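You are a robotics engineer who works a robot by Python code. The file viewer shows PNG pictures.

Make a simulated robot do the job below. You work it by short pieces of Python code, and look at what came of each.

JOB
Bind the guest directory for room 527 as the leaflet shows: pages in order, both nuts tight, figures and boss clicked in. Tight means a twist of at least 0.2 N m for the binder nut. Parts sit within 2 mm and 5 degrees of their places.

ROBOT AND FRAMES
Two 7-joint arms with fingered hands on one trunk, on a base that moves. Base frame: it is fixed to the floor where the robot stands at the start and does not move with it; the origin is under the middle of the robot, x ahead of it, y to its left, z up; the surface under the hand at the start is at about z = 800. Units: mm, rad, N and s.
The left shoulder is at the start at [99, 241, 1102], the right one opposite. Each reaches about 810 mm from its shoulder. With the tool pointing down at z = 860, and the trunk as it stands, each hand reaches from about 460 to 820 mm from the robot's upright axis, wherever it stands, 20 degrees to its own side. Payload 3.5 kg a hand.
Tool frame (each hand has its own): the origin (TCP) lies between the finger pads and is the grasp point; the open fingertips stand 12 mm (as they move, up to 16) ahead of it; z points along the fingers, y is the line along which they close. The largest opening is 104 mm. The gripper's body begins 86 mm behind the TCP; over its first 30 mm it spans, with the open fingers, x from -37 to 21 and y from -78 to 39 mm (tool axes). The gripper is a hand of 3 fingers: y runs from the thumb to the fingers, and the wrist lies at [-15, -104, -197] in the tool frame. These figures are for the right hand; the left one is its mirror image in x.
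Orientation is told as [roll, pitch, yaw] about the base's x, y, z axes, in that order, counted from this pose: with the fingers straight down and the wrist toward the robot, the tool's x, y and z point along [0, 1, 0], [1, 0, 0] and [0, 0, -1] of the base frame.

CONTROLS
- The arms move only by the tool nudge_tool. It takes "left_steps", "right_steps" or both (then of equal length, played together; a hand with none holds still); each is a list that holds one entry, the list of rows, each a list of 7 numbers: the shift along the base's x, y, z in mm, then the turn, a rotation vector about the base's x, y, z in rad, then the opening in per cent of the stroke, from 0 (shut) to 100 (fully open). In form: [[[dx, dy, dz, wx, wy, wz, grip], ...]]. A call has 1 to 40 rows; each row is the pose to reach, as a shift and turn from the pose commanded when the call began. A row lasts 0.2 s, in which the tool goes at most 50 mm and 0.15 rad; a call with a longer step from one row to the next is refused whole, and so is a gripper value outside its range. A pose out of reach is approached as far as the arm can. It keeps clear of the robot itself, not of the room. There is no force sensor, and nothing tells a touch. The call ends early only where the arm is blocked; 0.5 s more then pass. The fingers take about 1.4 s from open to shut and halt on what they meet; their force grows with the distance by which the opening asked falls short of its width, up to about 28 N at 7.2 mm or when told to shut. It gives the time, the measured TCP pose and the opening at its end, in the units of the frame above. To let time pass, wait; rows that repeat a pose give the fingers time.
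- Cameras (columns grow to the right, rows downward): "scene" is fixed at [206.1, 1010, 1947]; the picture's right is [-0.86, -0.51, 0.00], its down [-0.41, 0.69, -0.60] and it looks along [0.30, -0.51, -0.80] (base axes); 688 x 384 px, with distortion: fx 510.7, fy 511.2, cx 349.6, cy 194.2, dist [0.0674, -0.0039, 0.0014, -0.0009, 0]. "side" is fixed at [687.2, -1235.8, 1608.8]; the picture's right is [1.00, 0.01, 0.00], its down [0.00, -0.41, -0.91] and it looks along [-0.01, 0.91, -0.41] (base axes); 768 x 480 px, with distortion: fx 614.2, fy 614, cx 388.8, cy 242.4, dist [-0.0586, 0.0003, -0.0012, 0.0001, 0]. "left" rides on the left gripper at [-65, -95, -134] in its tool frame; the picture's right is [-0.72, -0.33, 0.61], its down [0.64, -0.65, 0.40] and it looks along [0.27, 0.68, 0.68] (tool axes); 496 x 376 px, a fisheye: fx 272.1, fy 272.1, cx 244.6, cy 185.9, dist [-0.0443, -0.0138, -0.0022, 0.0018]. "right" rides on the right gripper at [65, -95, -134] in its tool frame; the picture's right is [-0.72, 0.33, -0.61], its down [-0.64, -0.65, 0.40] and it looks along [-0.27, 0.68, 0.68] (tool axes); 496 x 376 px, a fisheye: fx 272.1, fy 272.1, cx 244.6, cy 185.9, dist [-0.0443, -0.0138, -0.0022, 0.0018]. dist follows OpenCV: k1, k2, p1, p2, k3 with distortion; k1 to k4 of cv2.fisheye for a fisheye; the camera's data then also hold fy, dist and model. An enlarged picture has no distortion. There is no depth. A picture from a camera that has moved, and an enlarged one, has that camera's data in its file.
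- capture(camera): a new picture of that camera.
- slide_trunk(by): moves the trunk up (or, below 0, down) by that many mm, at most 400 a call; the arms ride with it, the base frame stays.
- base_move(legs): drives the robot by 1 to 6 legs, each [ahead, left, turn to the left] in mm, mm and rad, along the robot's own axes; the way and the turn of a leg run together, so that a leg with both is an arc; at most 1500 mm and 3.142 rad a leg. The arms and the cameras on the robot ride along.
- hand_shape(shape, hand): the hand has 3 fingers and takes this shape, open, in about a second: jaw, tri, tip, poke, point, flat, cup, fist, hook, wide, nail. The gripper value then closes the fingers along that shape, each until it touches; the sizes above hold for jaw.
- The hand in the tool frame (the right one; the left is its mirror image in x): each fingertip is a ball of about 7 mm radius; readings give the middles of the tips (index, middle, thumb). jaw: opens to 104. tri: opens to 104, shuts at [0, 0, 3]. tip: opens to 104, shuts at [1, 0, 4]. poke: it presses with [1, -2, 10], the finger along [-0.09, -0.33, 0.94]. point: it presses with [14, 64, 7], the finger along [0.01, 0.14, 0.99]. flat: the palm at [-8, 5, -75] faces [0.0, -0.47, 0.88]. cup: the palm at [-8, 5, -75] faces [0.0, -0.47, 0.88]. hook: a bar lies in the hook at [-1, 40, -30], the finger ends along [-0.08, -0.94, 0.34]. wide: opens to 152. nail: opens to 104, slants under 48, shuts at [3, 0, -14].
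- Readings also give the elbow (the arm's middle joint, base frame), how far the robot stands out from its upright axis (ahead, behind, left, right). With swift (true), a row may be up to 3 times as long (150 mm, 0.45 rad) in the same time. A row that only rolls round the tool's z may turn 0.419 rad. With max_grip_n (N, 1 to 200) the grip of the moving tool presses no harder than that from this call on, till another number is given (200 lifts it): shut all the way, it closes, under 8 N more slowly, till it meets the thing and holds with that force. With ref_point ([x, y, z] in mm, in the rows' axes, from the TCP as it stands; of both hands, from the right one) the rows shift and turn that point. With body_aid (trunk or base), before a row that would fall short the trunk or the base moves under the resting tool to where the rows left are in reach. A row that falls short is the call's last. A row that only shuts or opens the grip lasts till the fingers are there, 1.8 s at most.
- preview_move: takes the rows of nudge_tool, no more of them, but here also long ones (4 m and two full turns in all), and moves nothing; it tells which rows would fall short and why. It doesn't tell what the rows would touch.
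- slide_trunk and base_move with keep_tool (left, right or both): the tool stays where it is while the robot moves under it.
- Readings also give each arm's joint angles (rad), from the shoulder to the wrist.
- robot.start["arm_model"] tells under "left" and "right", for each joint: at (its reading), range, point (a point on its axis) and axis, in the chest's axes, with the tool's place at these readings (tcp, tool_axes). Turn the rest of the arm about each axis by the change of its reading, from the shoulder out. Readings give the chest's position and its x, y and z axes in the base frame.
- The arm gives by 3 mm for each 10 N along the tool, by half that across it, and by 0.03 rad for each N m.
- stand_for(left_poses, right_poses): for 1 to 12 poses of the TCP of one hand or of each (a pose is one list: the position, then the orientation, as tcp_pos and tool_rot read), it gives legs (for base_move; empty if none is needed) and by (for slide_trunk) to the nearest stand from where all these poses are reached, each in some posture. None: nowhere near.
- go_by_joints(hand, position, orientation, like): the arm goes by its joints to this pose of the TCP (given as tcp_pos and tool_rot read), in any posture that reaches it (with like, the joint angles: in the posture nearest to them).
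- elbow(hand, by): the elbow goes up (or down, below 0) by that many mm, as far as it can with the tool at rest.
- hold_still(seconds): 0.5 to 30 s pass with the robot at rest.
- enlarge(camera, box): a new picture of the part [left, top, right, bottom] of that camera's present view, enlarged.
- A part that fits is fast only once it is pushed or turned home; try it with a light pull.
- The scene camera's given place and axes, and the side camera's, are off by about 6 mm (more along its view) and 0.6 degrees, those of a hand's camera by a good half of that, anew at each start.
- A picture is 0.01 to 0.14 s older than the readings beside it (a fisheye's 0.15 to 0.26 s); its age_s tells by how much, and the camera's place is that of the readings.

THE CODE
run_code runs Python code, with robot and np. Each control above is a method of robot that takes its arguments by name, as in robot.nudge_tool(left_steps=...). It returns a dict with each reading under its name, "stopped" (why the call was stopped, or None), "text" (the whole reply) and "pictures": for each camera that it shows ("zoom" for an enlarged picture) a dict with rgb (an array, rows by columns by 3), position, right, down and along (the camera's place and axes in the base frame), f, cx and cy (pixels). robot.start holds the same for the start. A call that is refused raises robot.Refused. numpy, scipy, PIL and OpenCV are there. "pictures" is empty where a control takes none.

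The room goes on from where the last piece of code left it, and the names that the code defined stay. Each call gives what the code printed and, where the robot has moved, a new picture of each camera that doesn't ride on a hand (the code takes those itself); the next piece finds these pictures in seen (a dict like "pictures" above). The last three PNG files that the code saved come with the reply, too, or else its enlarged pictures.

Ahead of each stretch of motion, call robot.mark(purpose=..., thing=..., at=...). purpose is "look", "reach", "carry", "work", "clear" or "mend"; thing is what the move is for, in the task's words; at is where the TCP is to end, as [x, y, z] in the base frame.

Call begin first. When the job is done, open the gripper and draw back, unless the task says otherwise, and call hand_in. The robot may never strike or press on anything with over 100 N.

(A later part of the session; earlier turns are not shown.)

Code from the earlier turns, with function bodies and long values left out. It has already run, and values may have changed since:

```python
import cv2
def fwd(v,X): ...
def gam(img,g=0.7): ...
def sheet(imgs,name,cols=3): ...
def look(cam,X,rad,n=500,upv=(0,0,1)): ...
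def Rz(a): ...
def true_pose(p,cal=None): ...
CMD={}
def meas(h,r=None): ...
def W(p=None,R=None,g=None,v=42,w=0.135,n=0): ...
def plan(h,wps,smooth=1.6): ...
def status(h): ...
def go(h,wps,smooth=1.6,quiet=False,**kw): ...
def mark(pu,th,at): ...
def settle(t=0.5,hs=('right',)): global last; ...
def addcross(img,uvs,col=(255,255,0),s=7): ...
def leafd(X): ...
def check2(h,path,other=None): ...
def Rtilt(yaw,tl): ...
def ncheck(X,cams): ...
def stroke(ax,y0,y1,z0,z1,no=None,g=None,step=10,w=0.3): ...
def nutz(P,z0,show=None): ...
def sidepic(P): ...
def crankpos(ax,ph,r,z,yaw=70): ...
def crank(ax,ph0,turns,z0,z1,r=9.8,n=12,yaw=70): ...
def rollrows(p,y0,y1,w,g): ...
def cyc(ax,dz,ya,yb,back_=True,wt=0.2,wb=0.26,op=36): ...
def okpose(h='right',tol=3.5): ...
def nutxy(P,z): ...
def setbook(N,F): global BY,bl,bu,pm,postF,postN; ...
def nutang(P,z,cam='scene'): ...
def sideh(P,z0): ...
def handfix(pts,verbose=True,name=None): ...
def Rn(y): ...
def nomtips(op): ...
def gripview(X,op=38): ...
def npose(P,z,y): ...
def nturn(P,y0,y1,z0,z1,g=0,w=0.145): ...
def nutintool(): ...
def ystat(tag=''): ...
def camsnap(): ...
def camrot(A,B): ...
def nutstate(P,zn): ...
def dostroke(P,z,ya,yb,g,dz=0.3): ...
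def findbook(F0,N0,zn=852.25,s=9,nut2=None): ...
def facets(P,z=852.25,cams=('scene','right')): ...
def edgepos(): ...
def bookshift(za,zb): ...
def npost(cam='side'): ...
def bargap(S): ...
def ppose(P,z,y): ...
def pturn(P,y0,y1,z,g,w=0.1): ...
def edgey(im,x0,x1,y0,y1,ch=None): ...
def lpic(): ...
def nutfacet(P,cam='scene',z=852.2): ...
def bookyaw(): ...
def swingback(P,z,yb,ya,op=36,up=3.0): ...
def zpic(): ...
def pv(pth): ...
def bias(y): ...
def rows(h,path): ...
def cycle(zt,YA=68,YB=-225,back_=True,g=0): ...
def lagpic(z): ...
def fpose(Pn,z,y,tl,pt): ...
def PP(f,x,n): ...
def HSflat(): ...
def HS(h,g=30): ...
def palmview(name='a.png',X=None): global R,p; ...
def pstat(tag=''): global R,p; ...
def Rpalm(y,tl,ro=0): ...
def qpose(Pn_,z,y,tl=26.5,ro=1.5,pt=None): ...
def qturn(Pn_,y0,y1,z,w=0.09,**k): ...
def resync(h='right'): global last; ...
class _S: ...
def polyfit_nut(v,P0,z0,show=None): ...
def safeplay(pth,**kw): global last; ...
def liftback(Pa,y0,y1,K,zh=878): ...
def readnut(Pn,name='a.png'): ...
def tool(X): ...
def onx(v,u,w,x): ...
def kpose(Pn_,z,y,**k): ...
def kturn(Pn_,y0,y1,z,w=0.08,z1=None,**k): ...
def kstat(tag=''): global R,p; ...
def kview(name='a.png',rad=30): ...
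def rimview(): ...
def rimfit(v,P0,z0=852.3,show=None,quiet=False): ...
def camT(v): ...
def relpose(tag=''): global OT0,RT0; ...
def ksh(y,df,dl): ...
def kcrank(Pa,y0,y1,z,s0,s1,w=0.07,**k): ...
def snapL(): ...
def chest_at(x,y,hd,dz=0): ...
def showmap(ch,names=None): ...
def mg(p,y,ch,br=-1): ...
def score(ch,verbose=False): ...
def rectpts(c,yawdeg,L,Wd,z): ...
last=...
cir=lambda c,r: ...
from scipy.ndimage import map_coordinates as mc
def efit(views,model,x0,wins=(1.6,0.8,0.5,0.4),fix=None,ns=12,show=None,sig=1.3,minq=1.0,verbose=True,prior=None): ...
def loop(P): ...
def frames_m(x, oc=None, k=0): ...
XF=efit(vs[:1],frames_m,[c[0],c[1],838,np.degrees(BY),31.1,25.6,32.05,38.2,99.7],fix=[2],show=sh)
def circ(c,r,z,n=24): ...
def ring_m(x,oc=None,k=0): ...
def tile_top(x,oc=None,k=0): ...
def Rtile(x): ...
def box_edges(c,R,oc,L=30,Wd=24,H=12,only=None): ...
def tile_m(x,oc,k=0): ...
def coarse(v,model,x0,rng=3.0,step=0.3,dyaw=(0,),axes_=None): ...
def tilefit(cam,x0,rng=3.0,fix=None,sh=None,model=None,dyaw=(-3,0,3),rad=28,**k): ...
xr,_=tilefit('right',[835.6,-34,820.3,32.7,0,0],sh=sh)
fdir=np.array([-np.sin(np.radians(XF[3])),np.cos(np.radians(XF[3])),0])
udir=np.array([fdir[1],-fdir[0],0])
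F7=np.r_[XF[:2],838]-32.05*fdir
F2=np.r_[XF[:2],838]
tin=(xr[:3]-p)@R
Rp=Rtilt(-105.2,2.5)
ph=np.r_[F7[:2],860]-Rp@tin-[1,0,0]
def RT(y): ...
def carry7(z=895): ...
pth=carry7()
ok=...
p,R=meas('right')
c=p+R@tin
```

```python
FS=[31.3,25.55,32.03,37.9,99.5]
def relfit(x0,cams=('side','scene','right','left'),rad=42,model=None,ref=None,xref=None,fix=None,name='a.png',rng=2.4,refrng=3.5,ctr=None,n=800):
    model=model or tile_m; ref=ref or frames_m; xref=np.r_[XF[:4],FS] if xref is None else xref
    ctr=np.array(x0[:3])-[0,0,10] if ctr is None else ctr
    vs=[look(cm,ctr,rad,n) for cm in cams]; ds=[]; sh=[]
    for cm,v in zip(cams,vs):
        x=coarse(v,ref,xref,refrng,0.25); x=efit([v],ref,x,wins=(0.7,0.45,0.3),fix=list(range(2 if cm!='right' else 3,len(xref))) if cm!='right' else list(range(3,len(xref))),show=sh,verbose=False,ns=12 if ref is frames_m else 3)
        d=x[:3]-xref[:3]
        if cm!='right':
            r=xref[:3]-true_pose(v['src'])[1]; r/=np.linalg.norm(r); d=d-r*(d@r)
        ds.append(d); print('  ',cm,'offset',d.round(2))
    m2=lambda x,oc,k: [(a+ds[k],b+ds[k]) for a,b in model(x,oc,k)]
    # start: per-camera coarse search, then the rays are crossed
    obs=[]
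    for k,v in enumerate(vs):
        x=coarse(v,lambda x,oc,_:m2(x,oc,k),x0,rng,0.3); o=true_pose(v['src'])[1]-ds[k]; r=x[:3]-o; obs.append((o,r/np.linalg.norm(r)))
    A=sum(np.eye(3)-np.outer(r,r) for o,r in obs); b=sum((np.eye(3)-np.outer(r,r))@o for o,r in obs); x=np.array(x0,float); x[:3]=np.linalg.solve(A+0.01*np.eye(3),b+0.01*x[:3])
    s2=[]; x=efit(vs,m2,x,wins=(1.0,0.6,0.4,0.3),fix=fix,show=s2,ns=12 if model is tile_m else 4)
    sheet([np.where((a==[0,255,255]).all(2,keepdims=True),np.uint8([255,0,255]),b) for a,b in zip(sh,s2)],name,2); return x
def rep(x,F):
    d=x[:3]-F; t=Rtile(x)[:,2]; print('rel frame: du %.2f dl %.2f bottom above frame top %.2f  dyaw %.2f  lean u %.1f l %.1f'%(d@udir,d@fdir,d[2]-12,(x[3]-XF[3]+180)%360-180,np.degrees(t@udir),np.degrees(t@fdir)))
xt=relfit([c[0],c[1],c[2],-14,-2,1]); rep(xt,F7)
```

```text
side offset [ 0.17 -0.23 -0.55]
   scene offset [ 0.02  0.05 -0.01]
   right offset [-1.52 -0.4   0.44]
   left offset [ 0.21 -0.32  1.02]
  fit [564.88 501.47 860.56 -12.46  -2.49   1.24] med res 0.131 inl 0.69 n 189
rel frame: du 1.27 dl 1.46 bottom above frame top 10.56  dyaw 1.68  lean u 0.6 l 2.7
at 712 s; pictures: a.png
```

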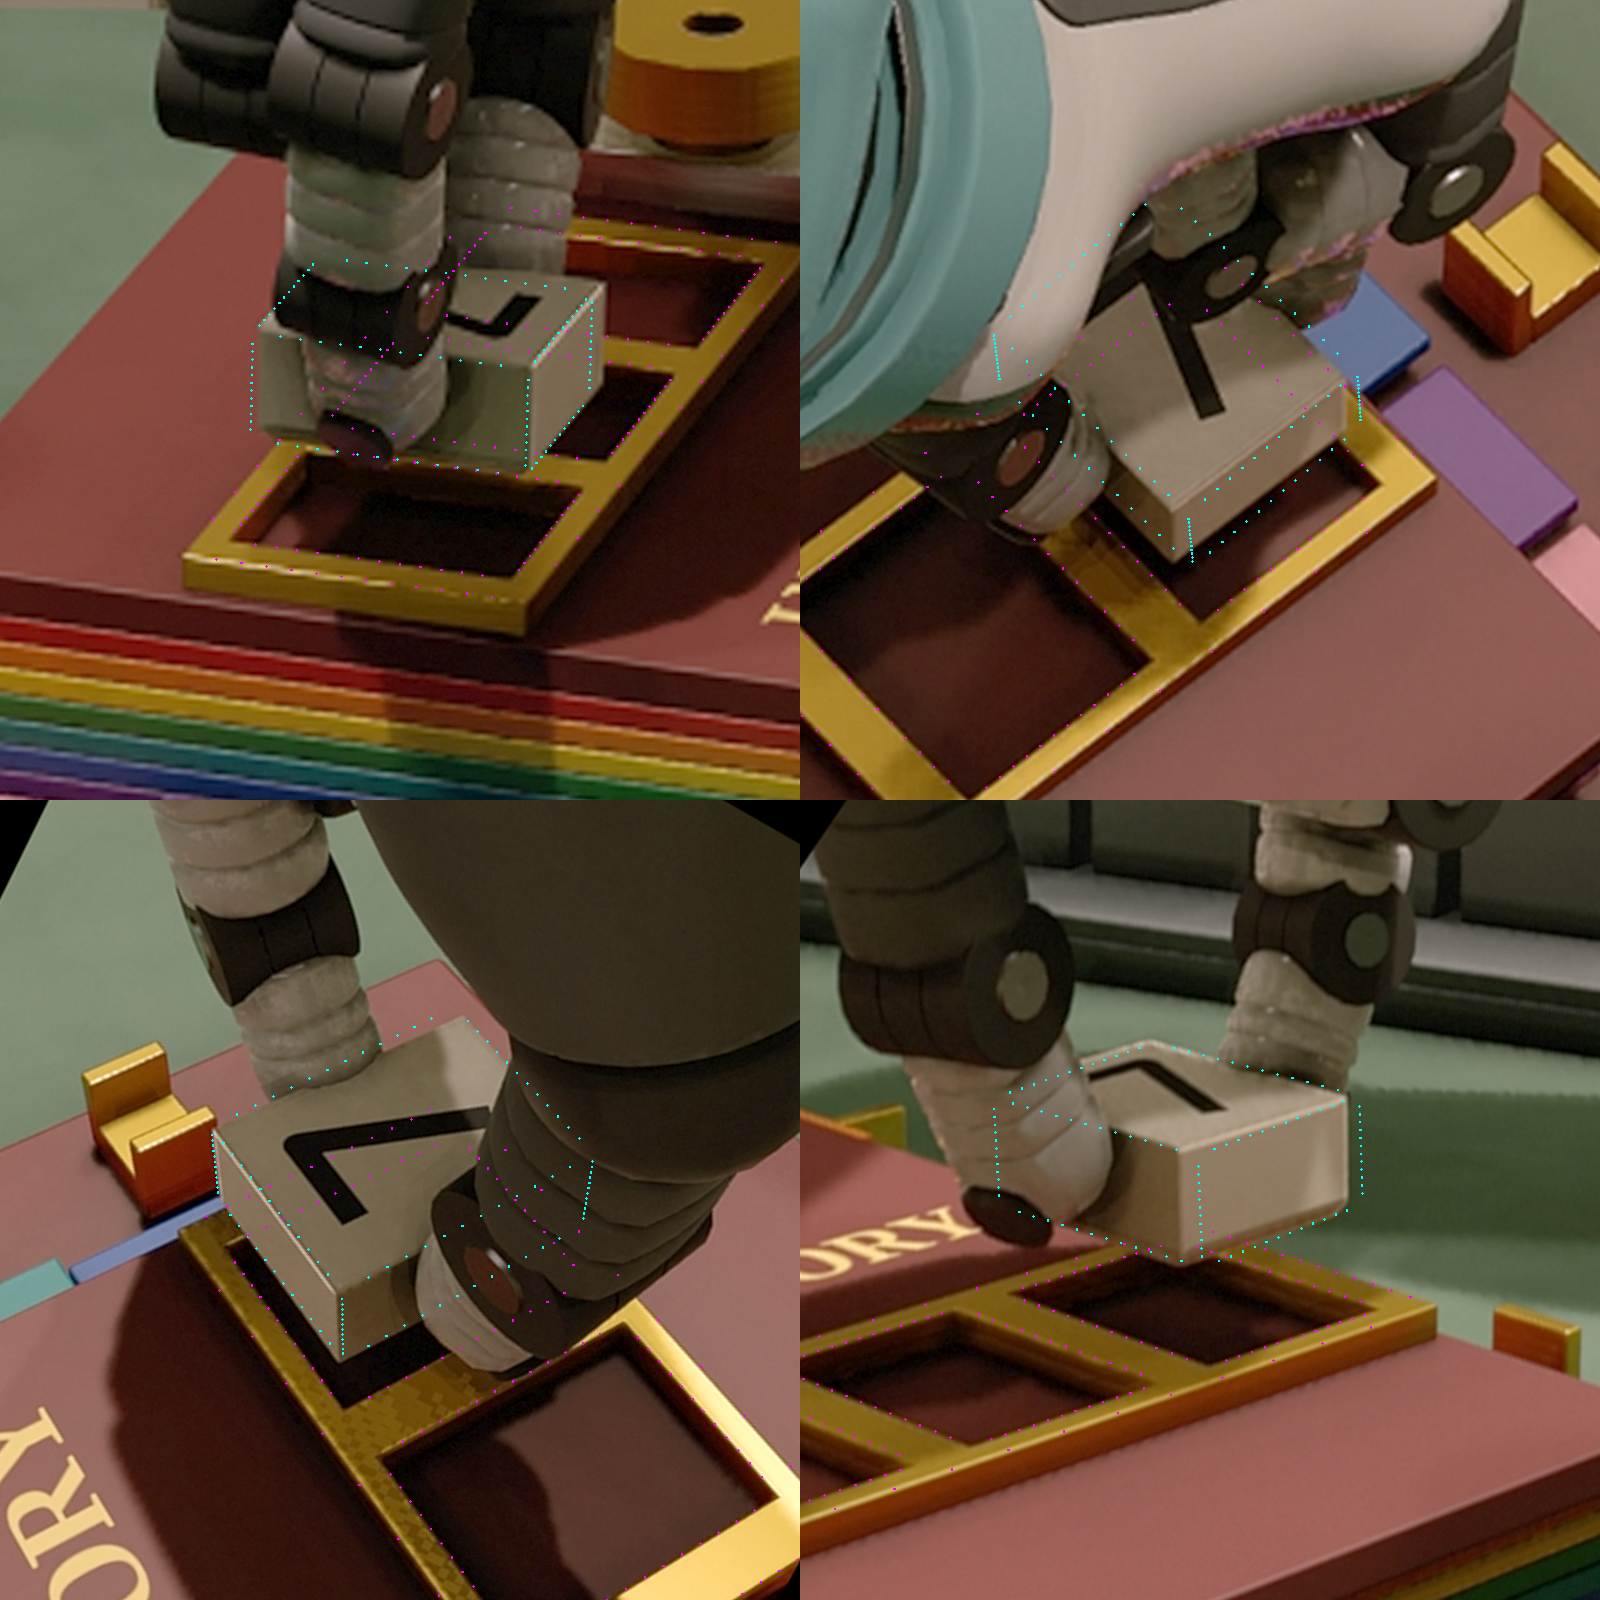

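```python
def coarse3(vs,model,x0,rng=(3,3,2),step=0.3,vars_=({},)):
    Gs=[]
    for v in vs:
        I=cv2.GaussianBlur(gam(v['rgb'],0.6).astype(np.float32),(0,0),2.0); Gs.append((np.gradient(I,axis=1),np.gradient(I,axis=0)))
    g=[np.arange(-r,r+1e-6,step) for r in rng]; D=np.array(np.meshgrid(*g)).reshape(3,-1).T; t=np.linspace(.1,.9,8); bst=(-1,None)
    for va in vars_:
        x=np.array(x0,float)
        for k_,d_ in va.items(): x[k_]+=d_
        S=np.zeros(len(D))
        for k,v in enumerate(vs):
            E=np.array(model(x,true_pose(v['src'])[1],k)); A=fwd(v,E[:,0]); B=fwd(v,E[:,1]); d=B-A; n=np.c_[-d[:,1],d[:,0]]/np.linalg.norm(d,axis=1)[:,None]
            tt=t if len(E)<16 else t[[1,6]]
            U=(A[:,None]+d[:,None]*tt[None,:,None]).reshape(-1,2); n=np.repeat(n,len(tt),0).astype(np.float32)
            J=np.array([fwd(v,x[:3]+e)[0]-fwd(v,x[:3])[0] for e in np.eye(3)]); sft=D@J; m=int(np.abs(sft).max())+2; M=np.zeros((2*m+1,2*m+1),np.float32); gx,gy=Gs[k]
            for u,n_ in zip(U,n):
                a=cv2.getRectSubPix(gx[...,0].copy(),(1,1),(0,0)) if False else None
                i0,j0=int(round(u[0])),int(round(u[1]))
                if min(i0,j0)-m<0 or max(i0,j0)+m>=gx.shape[0]: continue
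                s=np.linalg.norm(gx[j0-m:j0+m+1,i0-m:i0+m+1]*n_[0]+gy[j0-m:j0+m+1,i0-m:i0+m+1]*n_[1],axis=2); M+=s/(s+3)
            S+=mc(M/len(U),[sft[:,1]+m,sft[:,0]+m],order=1)
        if S.max()>bst[0]: x[:3]+=D[S.argmax()]; bst=(S.max(),x)
    return bst[1]
def relfit(x0,cams=('side','scene','right','left'),rad=42,model=None,ref=None,xref=None,fix=None,name='a.png',rng=(3,3,2),refrng=3.0,ctr=None,n=800,vars_=({3:-3},{3:-1.5},{},{3:1.5},{3:3}),ds=None):
    global VS,DS
    model=model or tile_m; ref=ref or frames_m; xref=np.r_[XF[:4],FS] if xref is None else xref
    ctr=np.array(x0[:3])-[0,0,10] if ctr is None else ctr
    vs=[look(cm,ctr,rad,n) for cm in cams]; given=ds; ds=[]; sh=[]
    for cm,v in zip(cams,vs):
        if given and cm in given: ds.append(given[cm]); sh.append(v['rgb']); continue
        x=coarse(v,ref,xref,refrng,0.25); x=efit([v],ref,x,wins=(0.7,0.45,0.3),fix=list(range(2 if cm!='right' else 3,len(xref))),show=sh,verbose=False,ns=12 if ref is not ring_m else 3)
        d=x[:3]-xref[:3]
        if cm!='right':
            r=xref[:3]-true_pose(v['src'])[1]; r/=np.linalg.norm(r); d=d-r*(d@r)
        ds.append(d); print('  ',cm,'offset',d.round(2))
    m2=lambda x,oc,k: [(a+ds[k],b+ds[k]) for a,b in model(x,oc,k)]
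    x=coarse3(vs,m2,x0,rng,0.3,vars_)
    s2=[]; x=efit(vs,m2,x,wins=(0.7,0.5,0.35,0.3),fix=fix,show=s2,ns=12 if len(model(x,np.array([0,0,2000.]),0))<16 else 4); VS=vs; DS=dict(zip(cams,ds))
    sheet([np.where((a==[0,255,255]).all(2,keepdims=True),np.uint8([255,0,255]),b) for a,b in zip(sh,s2)],name,2); return x
xt=relfit([565,501.5,860.5,-12.5,-2.5,1.2]); rep(xt,F7)
```

```text
side offset [ 0.17 -0.22 -0.54]
   scene offset [ 0.03  0.03 -0.  ]
   right offset [-1.54 -0.47  0.38]
   left offset [ 0.19 -0.31  0.96]
  fit [565.58 502.23 861.06 -14.72  -0.68  -0.61] med res 0.112 inl 0.74 n 336
rel frame: du 1.75 dl 2.37 bottom above frame top 11.06  dyaw -0.57  lean u -0.8 l 0.5
at 712 s; pictures: a.png
```

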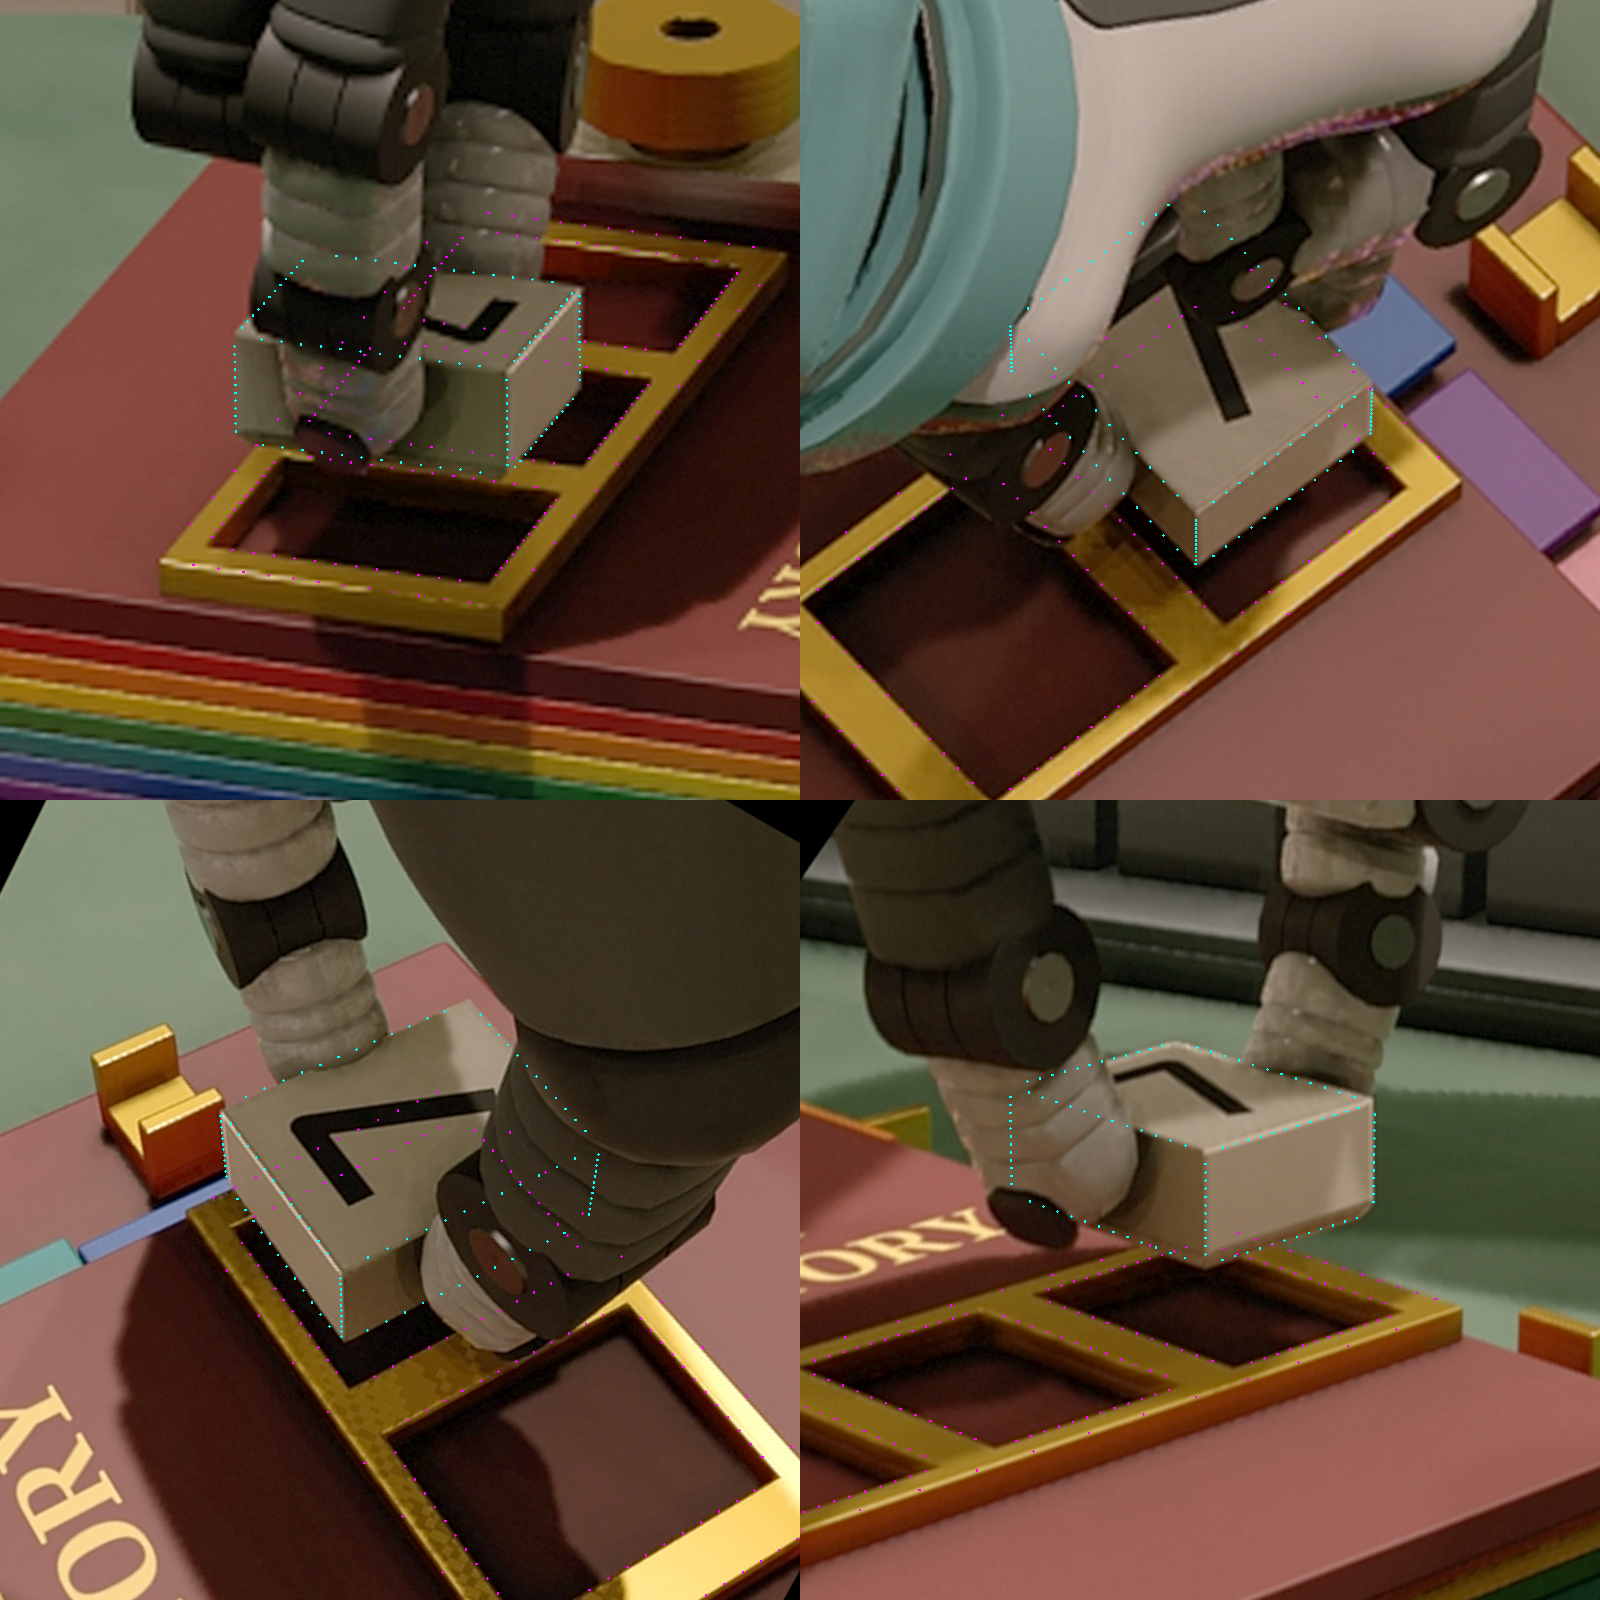

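```python
p0,R0=CMD['right']; d=-1.75*udir-2.37*fdir; R1=Rz(np.radians(0.5))@R0
go('right',[W(p0+d+[0,0,-5],R1,v=5),W(p0+d+[0,0,-13],v=4)],smooth=1.0,quiet=True); settle(0.5)
xt=relfit([*F7[:2],848.1,XF[3],-0.5,-0.5],rng=(1.5,1.5,1.5),vars_=({},),ds={k:DS[k] for k in ('side','scene','left')}); rep(xt,F7)
```

```text
right t=713.6 tcp [562.4 496.9 851. ] err [ 0.66 -0.92  0.6 ] rot err mrad [ 3.97 -3.11 -0.56] w 17.0 
   q [ 1.91  0.12 -1.92  1.48  2.   -1.88 -2.71] elbow [593.5, 343.2, 1126.7] tips [[-0.2, 16.2, 4.0], [-7.0, -1.9, -58.7], [0.3, -18.2, 3.0]] stopped None
   right offset [-1.23 -0.83 -0.48]
  fit [563.47 499.7  849.25 -14.06  -0.7    0.02] med res 0.083 inl 0.80 n 280
rel frame: du 0.32 dl -0.60 bottom above frame top -0.75  dyaw 0.09  lean u -0.2 l 0.7
at 714 s; pictures: scene, side, a.png
```

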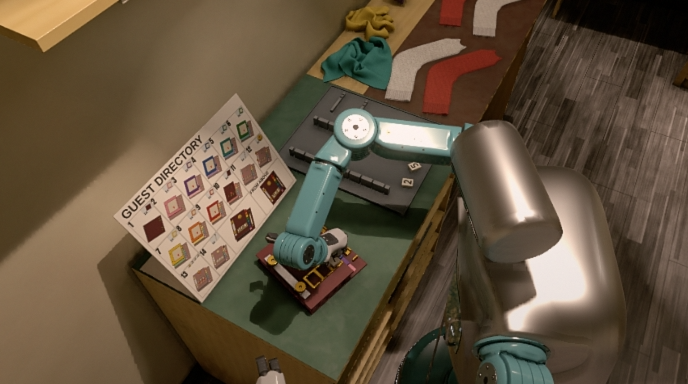

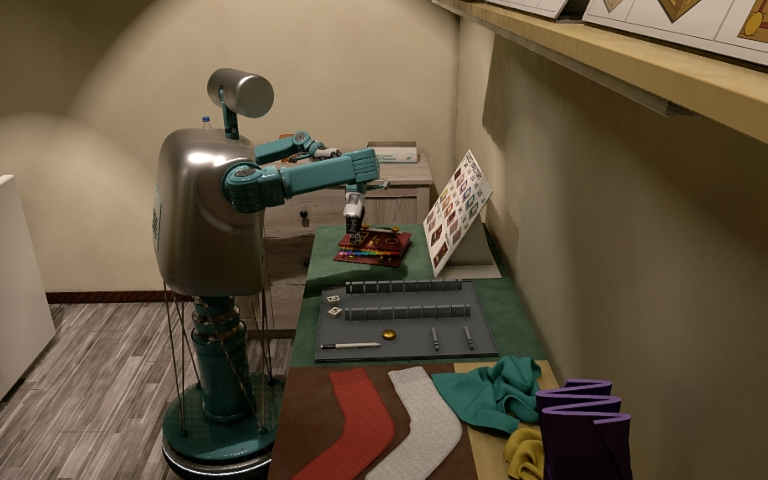

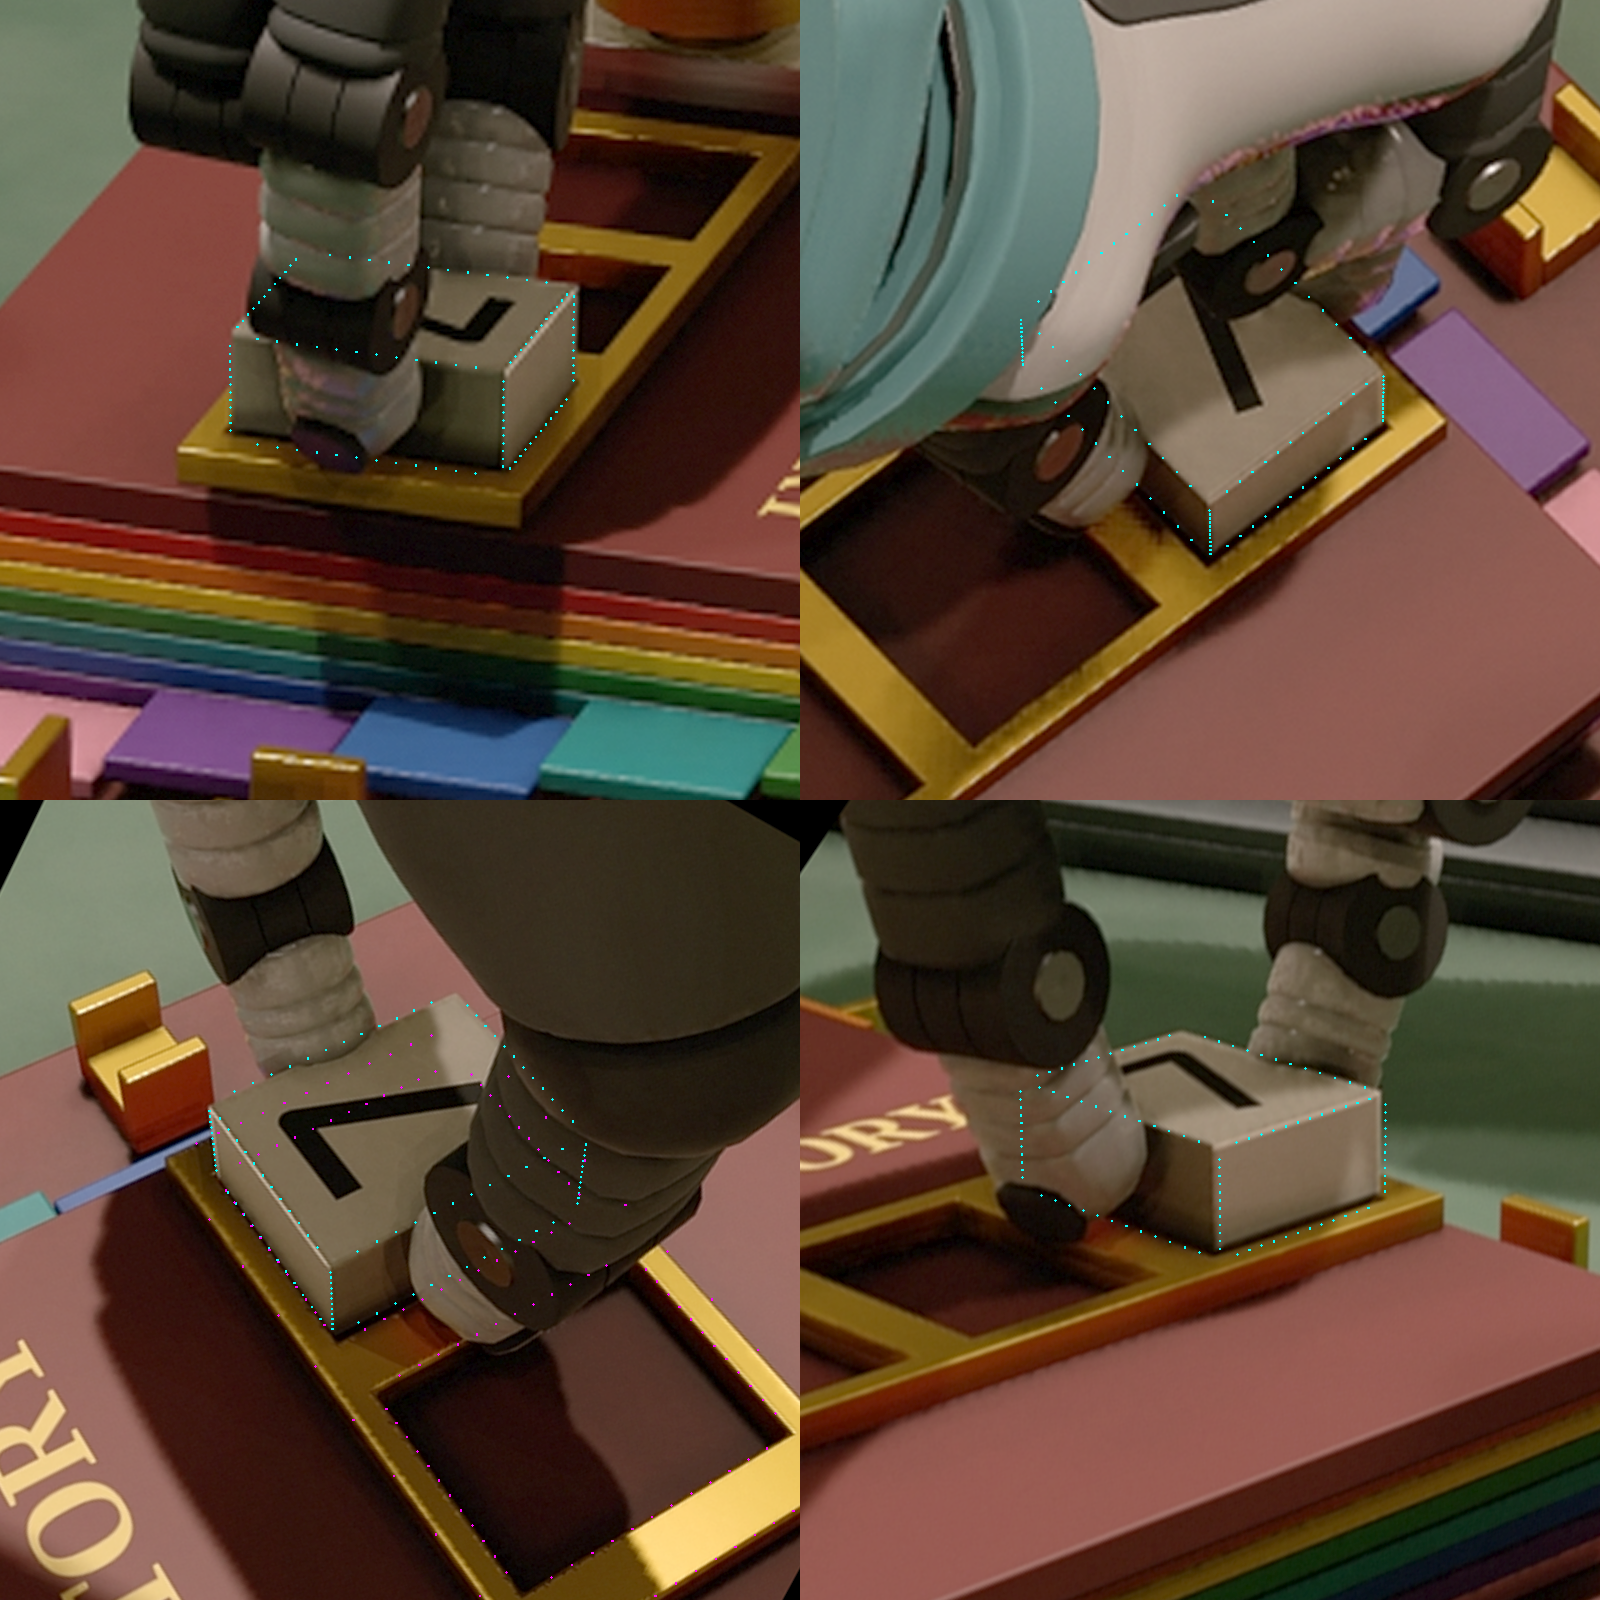

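```python
p1,R1=CMD['right']; p1=p1+0.3*fdir-0.2*udir
mark('work','figure 7',p1+[0,0,5])
safeplay([(p1+[0,0,-1.5],R1,0)])
safeplay([(p1+[0,0,-1.5],R1,32)])
pc=p1+(-1.3*udir)*0  # the pinch lies 1.8 mm off the figure's middle
pc=p1-1.5*udir
safeplay([(p1+[0,0,5],R1,32),(p1+[0,0,13],R1,32),(pc+[0,0,17],R1,20),(pc+[0,0,17],R1,0)],max_grip_n=200); settle(0.5)
xt=relfit([*F7[:2],847,XF[3],0,0],rng=(1.5,1.5,2.4),vars_=({},),ds={k:DS[k] for k in ('side','scene','left')}); rep(xt,F7)
```

```text
right t=718.4 tcp [560.3 498.  868. ] err [ 0.13 -0.53  0.6 ] rot err mrad [ 1.07 -2.35 -0.55] w 0.1 
   q [ 1.93  0.12 -1.9   1.48  2.03 -1.91 -2.7 ] elbow [594.3, 345.0, 1134.5] tips [[1.3, 2.0, 4.3], [-9.2, -3.0, -54.8], [-4.8, -2.8, 1.6]] stopped None
   right offset [-1.41 -1.02  0.46]
  fit [563.14 500.06 848.15 -14.27   0.93  -1.35] med res 0.090 inl 0.79 n 340
rel frame: du -0.08 dl -0.33 bottom above frame top -1.85  dyaw -0.12  lean u -1.1 l -1.2
at 719 s; pictures: scene, side, a.png
```

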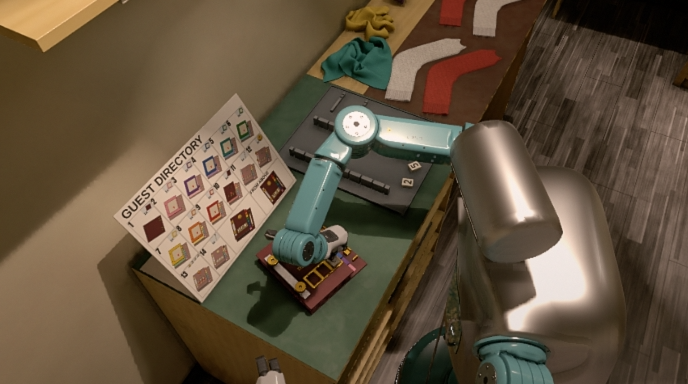

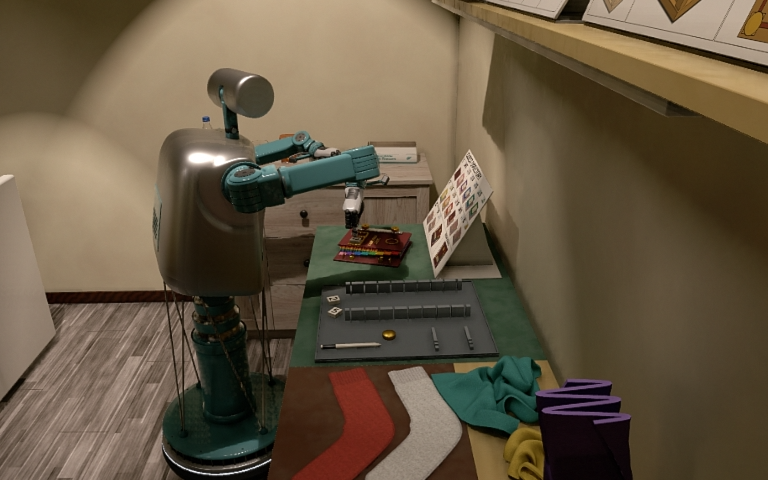

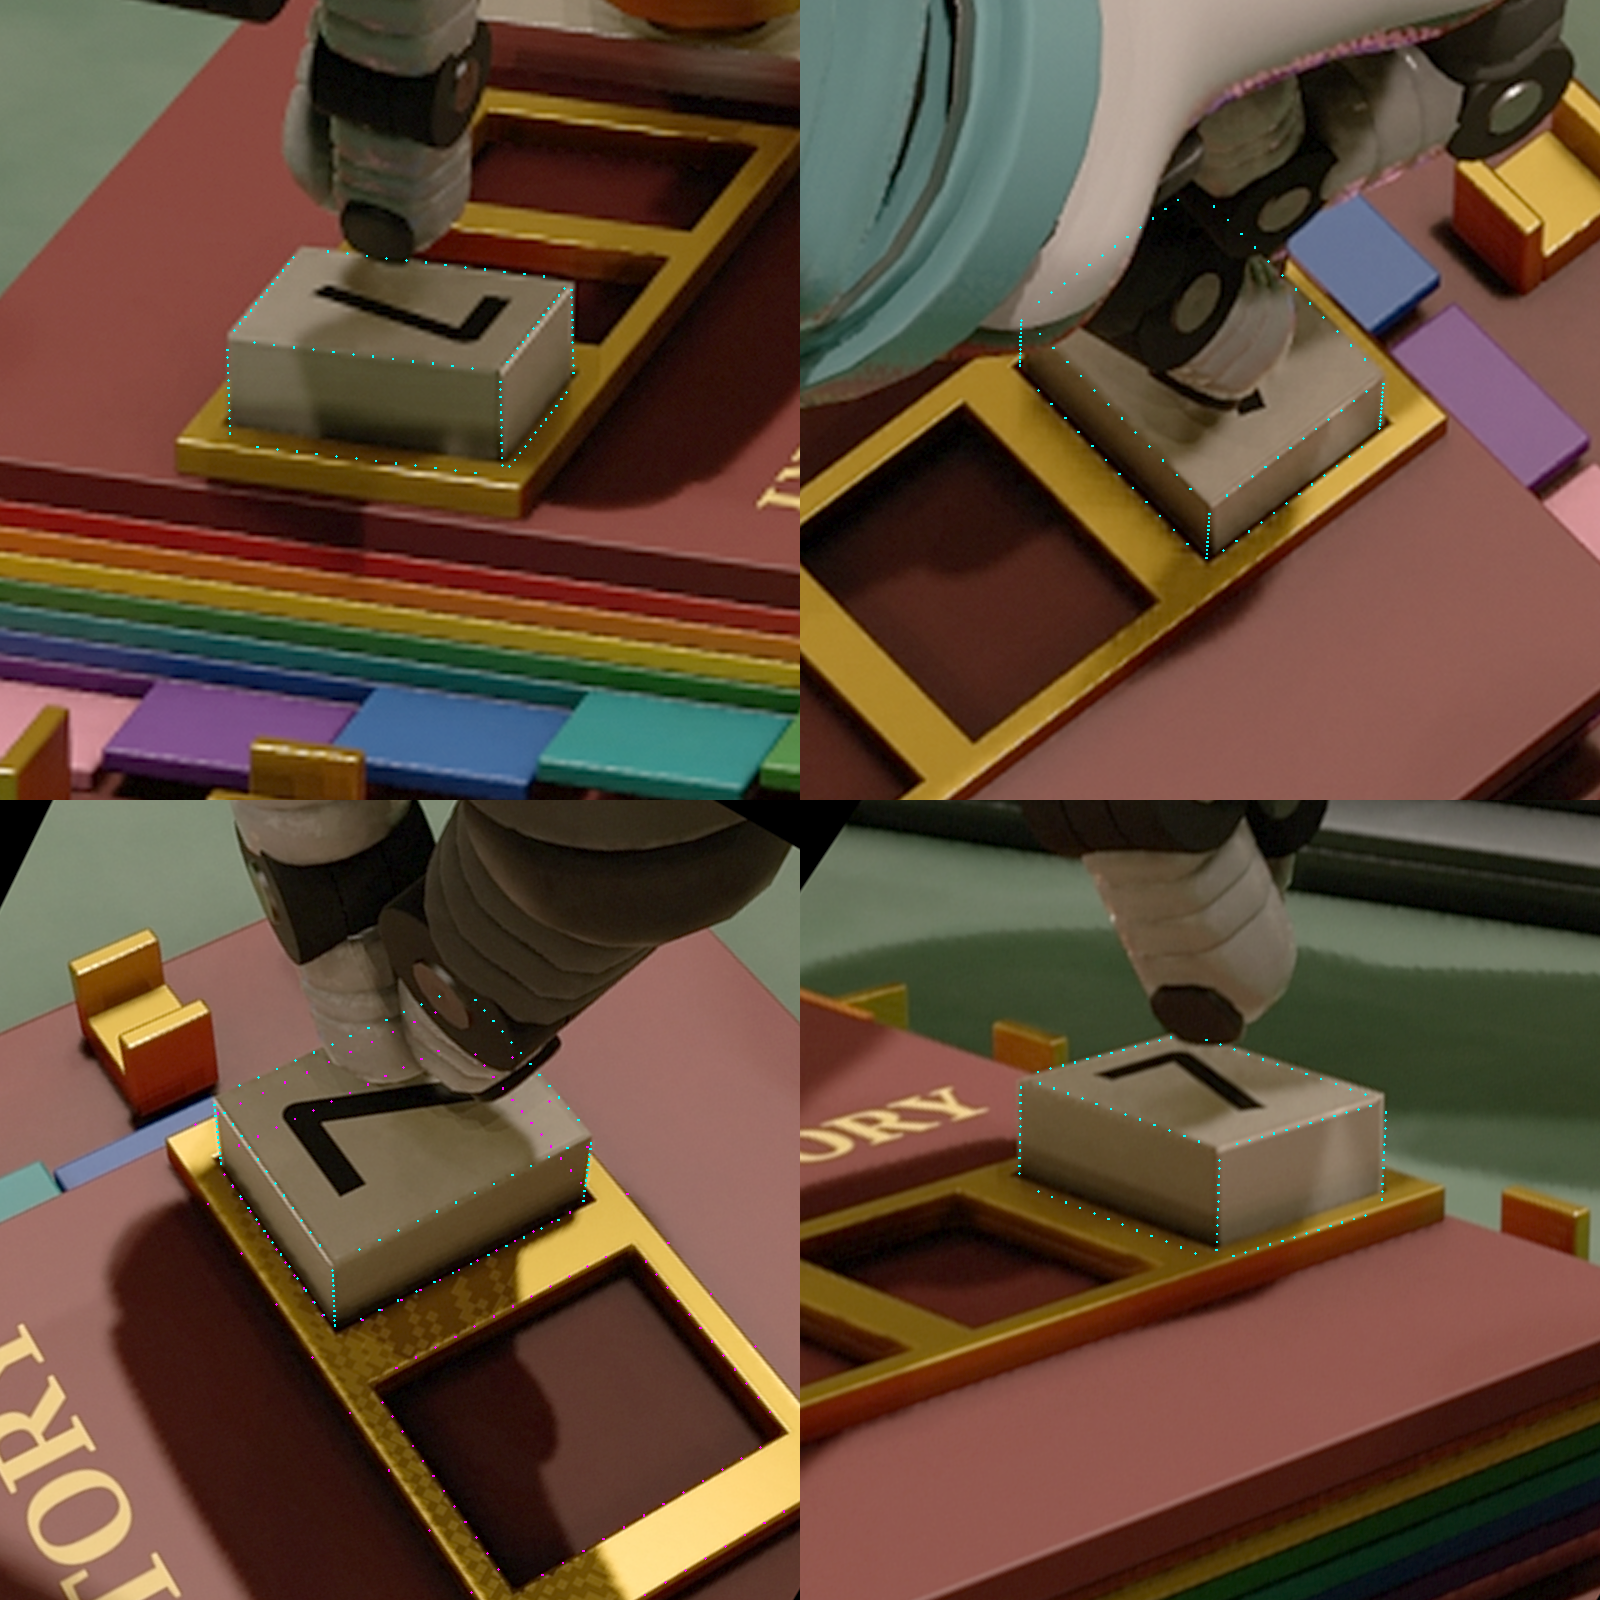

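```python
p2,R1=CMD['right']; pp=p2+[2.3,0.7,0]
def atz(p,z): return np.r_[p[:2],z]
mark('work','figure 7',atz(pp,852))
ok=safeplay([(atz(pp,z),R1,0) for z in (862,858,855,852,852)]); status('right')
xt=relfit([*F7[:2],846.5,XF[3],0,0],rng=(1.5,1.5,2.4),vars_=({},),ds={k:DS[k] for k in ('side','scene','left')}); rep(xt,F7)
```

```text
right t=720.6 tcp [563.7 499.7 855.3] err [1.23 0.47 3.3 ] rot err mrad [ 1.58 -0.42 -2.64] w 0.1 
   q [ 1.9   0.12 -1.9   1.46  2.   -1.9  -2.71] elbow [593.5, 346.6, 1128.3] tips [[5.4, -13.3, -2.8], [-9.5, -1.8, -55.6], [-6.0, 6.8, -1.5]] stopped None
   right offset [-1.61 -0.09 -0.11]
  fit [563.28 500.61 847.01 -14.8   -0.2   -1.08] med res 0.129 inl 0.68 n 263
rel frame: du -0.08 dl 0.24 bottom above frame top -2.99  dyaw -0.66  lean u -1.1 l -0.1
at 721 s; pictures: scene, side, a.png
```

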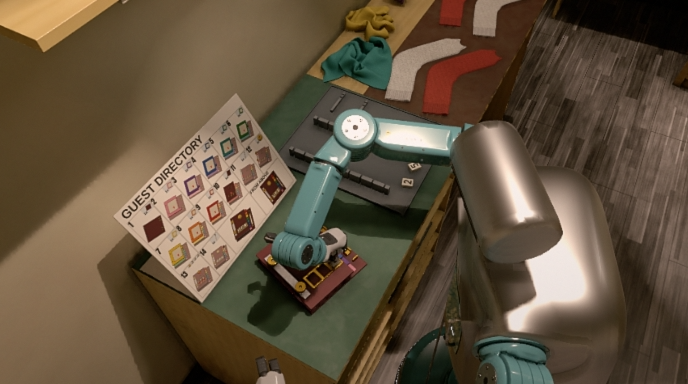

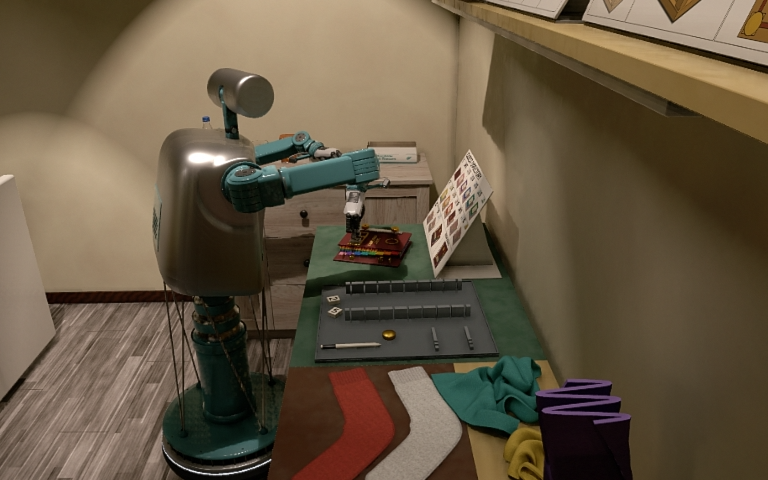

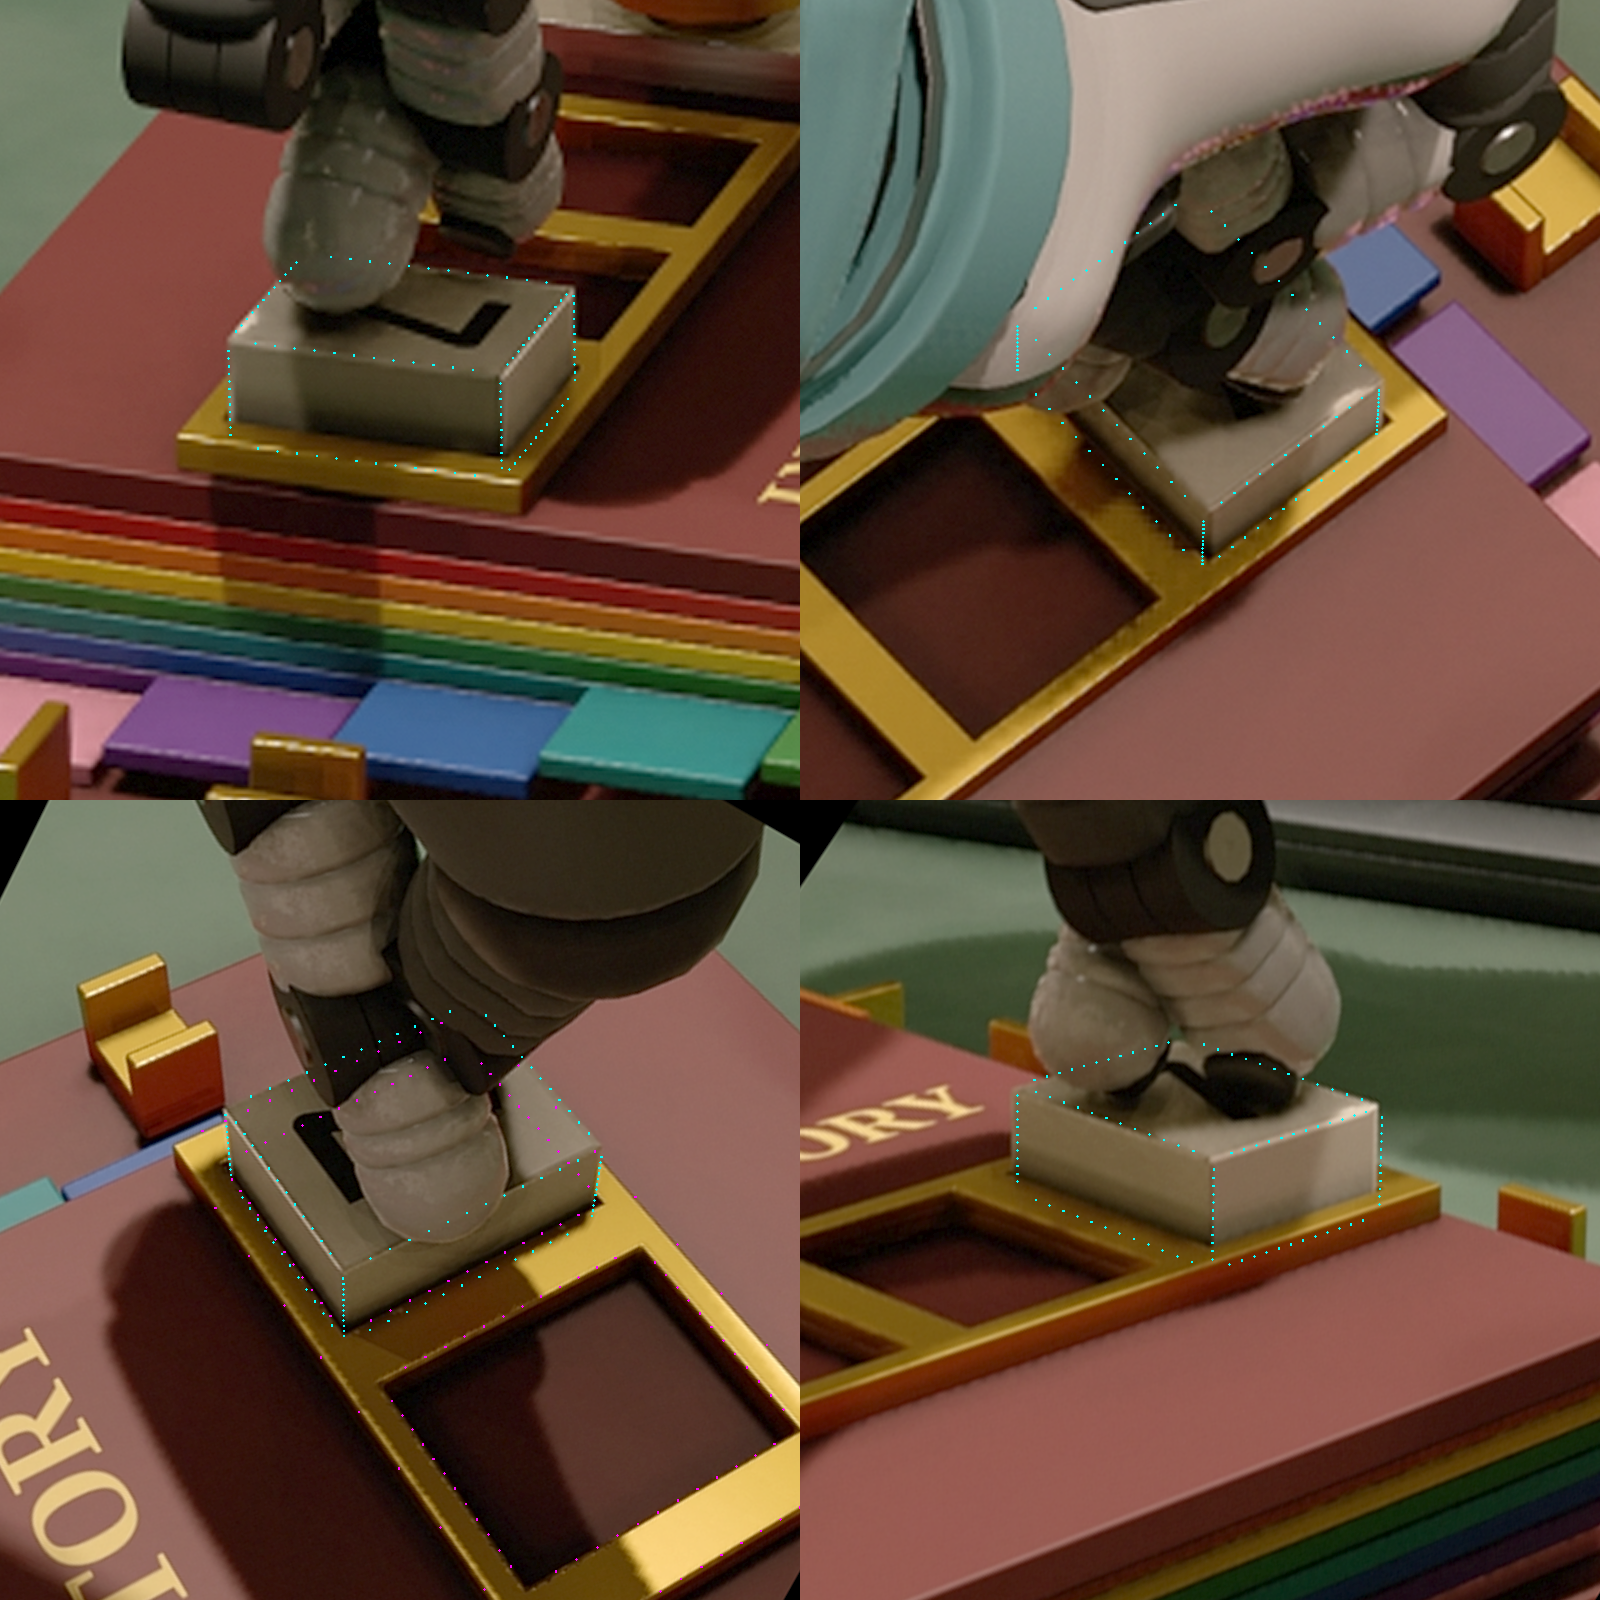

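```python
T2=np.array([523,173,820.3]); T5=np.array([533,109,820.3])
a=look('right',F2+[0,0,-2],22,800); b=look('left',F2+[0,0,-2]-8*udir,22,800); c_=look('side',T2-[0,0,6],22,800); d_=look('side',F7+[0,0,2],24,800)
def marks(v,P,zs,off=0): return addcross(gam(v['rgb'],0.55),fwd(v,np.array([np.r_[q[:2],z] for q in P for z in zs])+off),(0,255,255),2)
P=rectpts(F2,XF[3],31.3,25.55,838); Po=rectpts(F2,XF[3],37.9,99.5,838)
x2,_=tilefit('side',[*T2,20.7,0,0],fix=[2,4,5],model=lambda x,oc,k: box_edges(np.array(x[:3]),Rtile(x),oc,only='nobot'))
sheet([marks(a,P,(838,837,836,835,834,833),DS['right']),marks(b,P,(838,837,836,835,834,833),DS['left']),marks(c_,rectpts(x2,x2[3],30,24,0),(820.3,809.3,808.3,807.3,806.3)),marks(d_,Po,(838,837,836,835,834,833),DS['side'])],'a.png',2)
```

```text
fit [523.47 172.76 820.3   21.26   0.     0.  ] med res 0.083 inl 0.91 n 77
at 721 s; pictures: a.png
```

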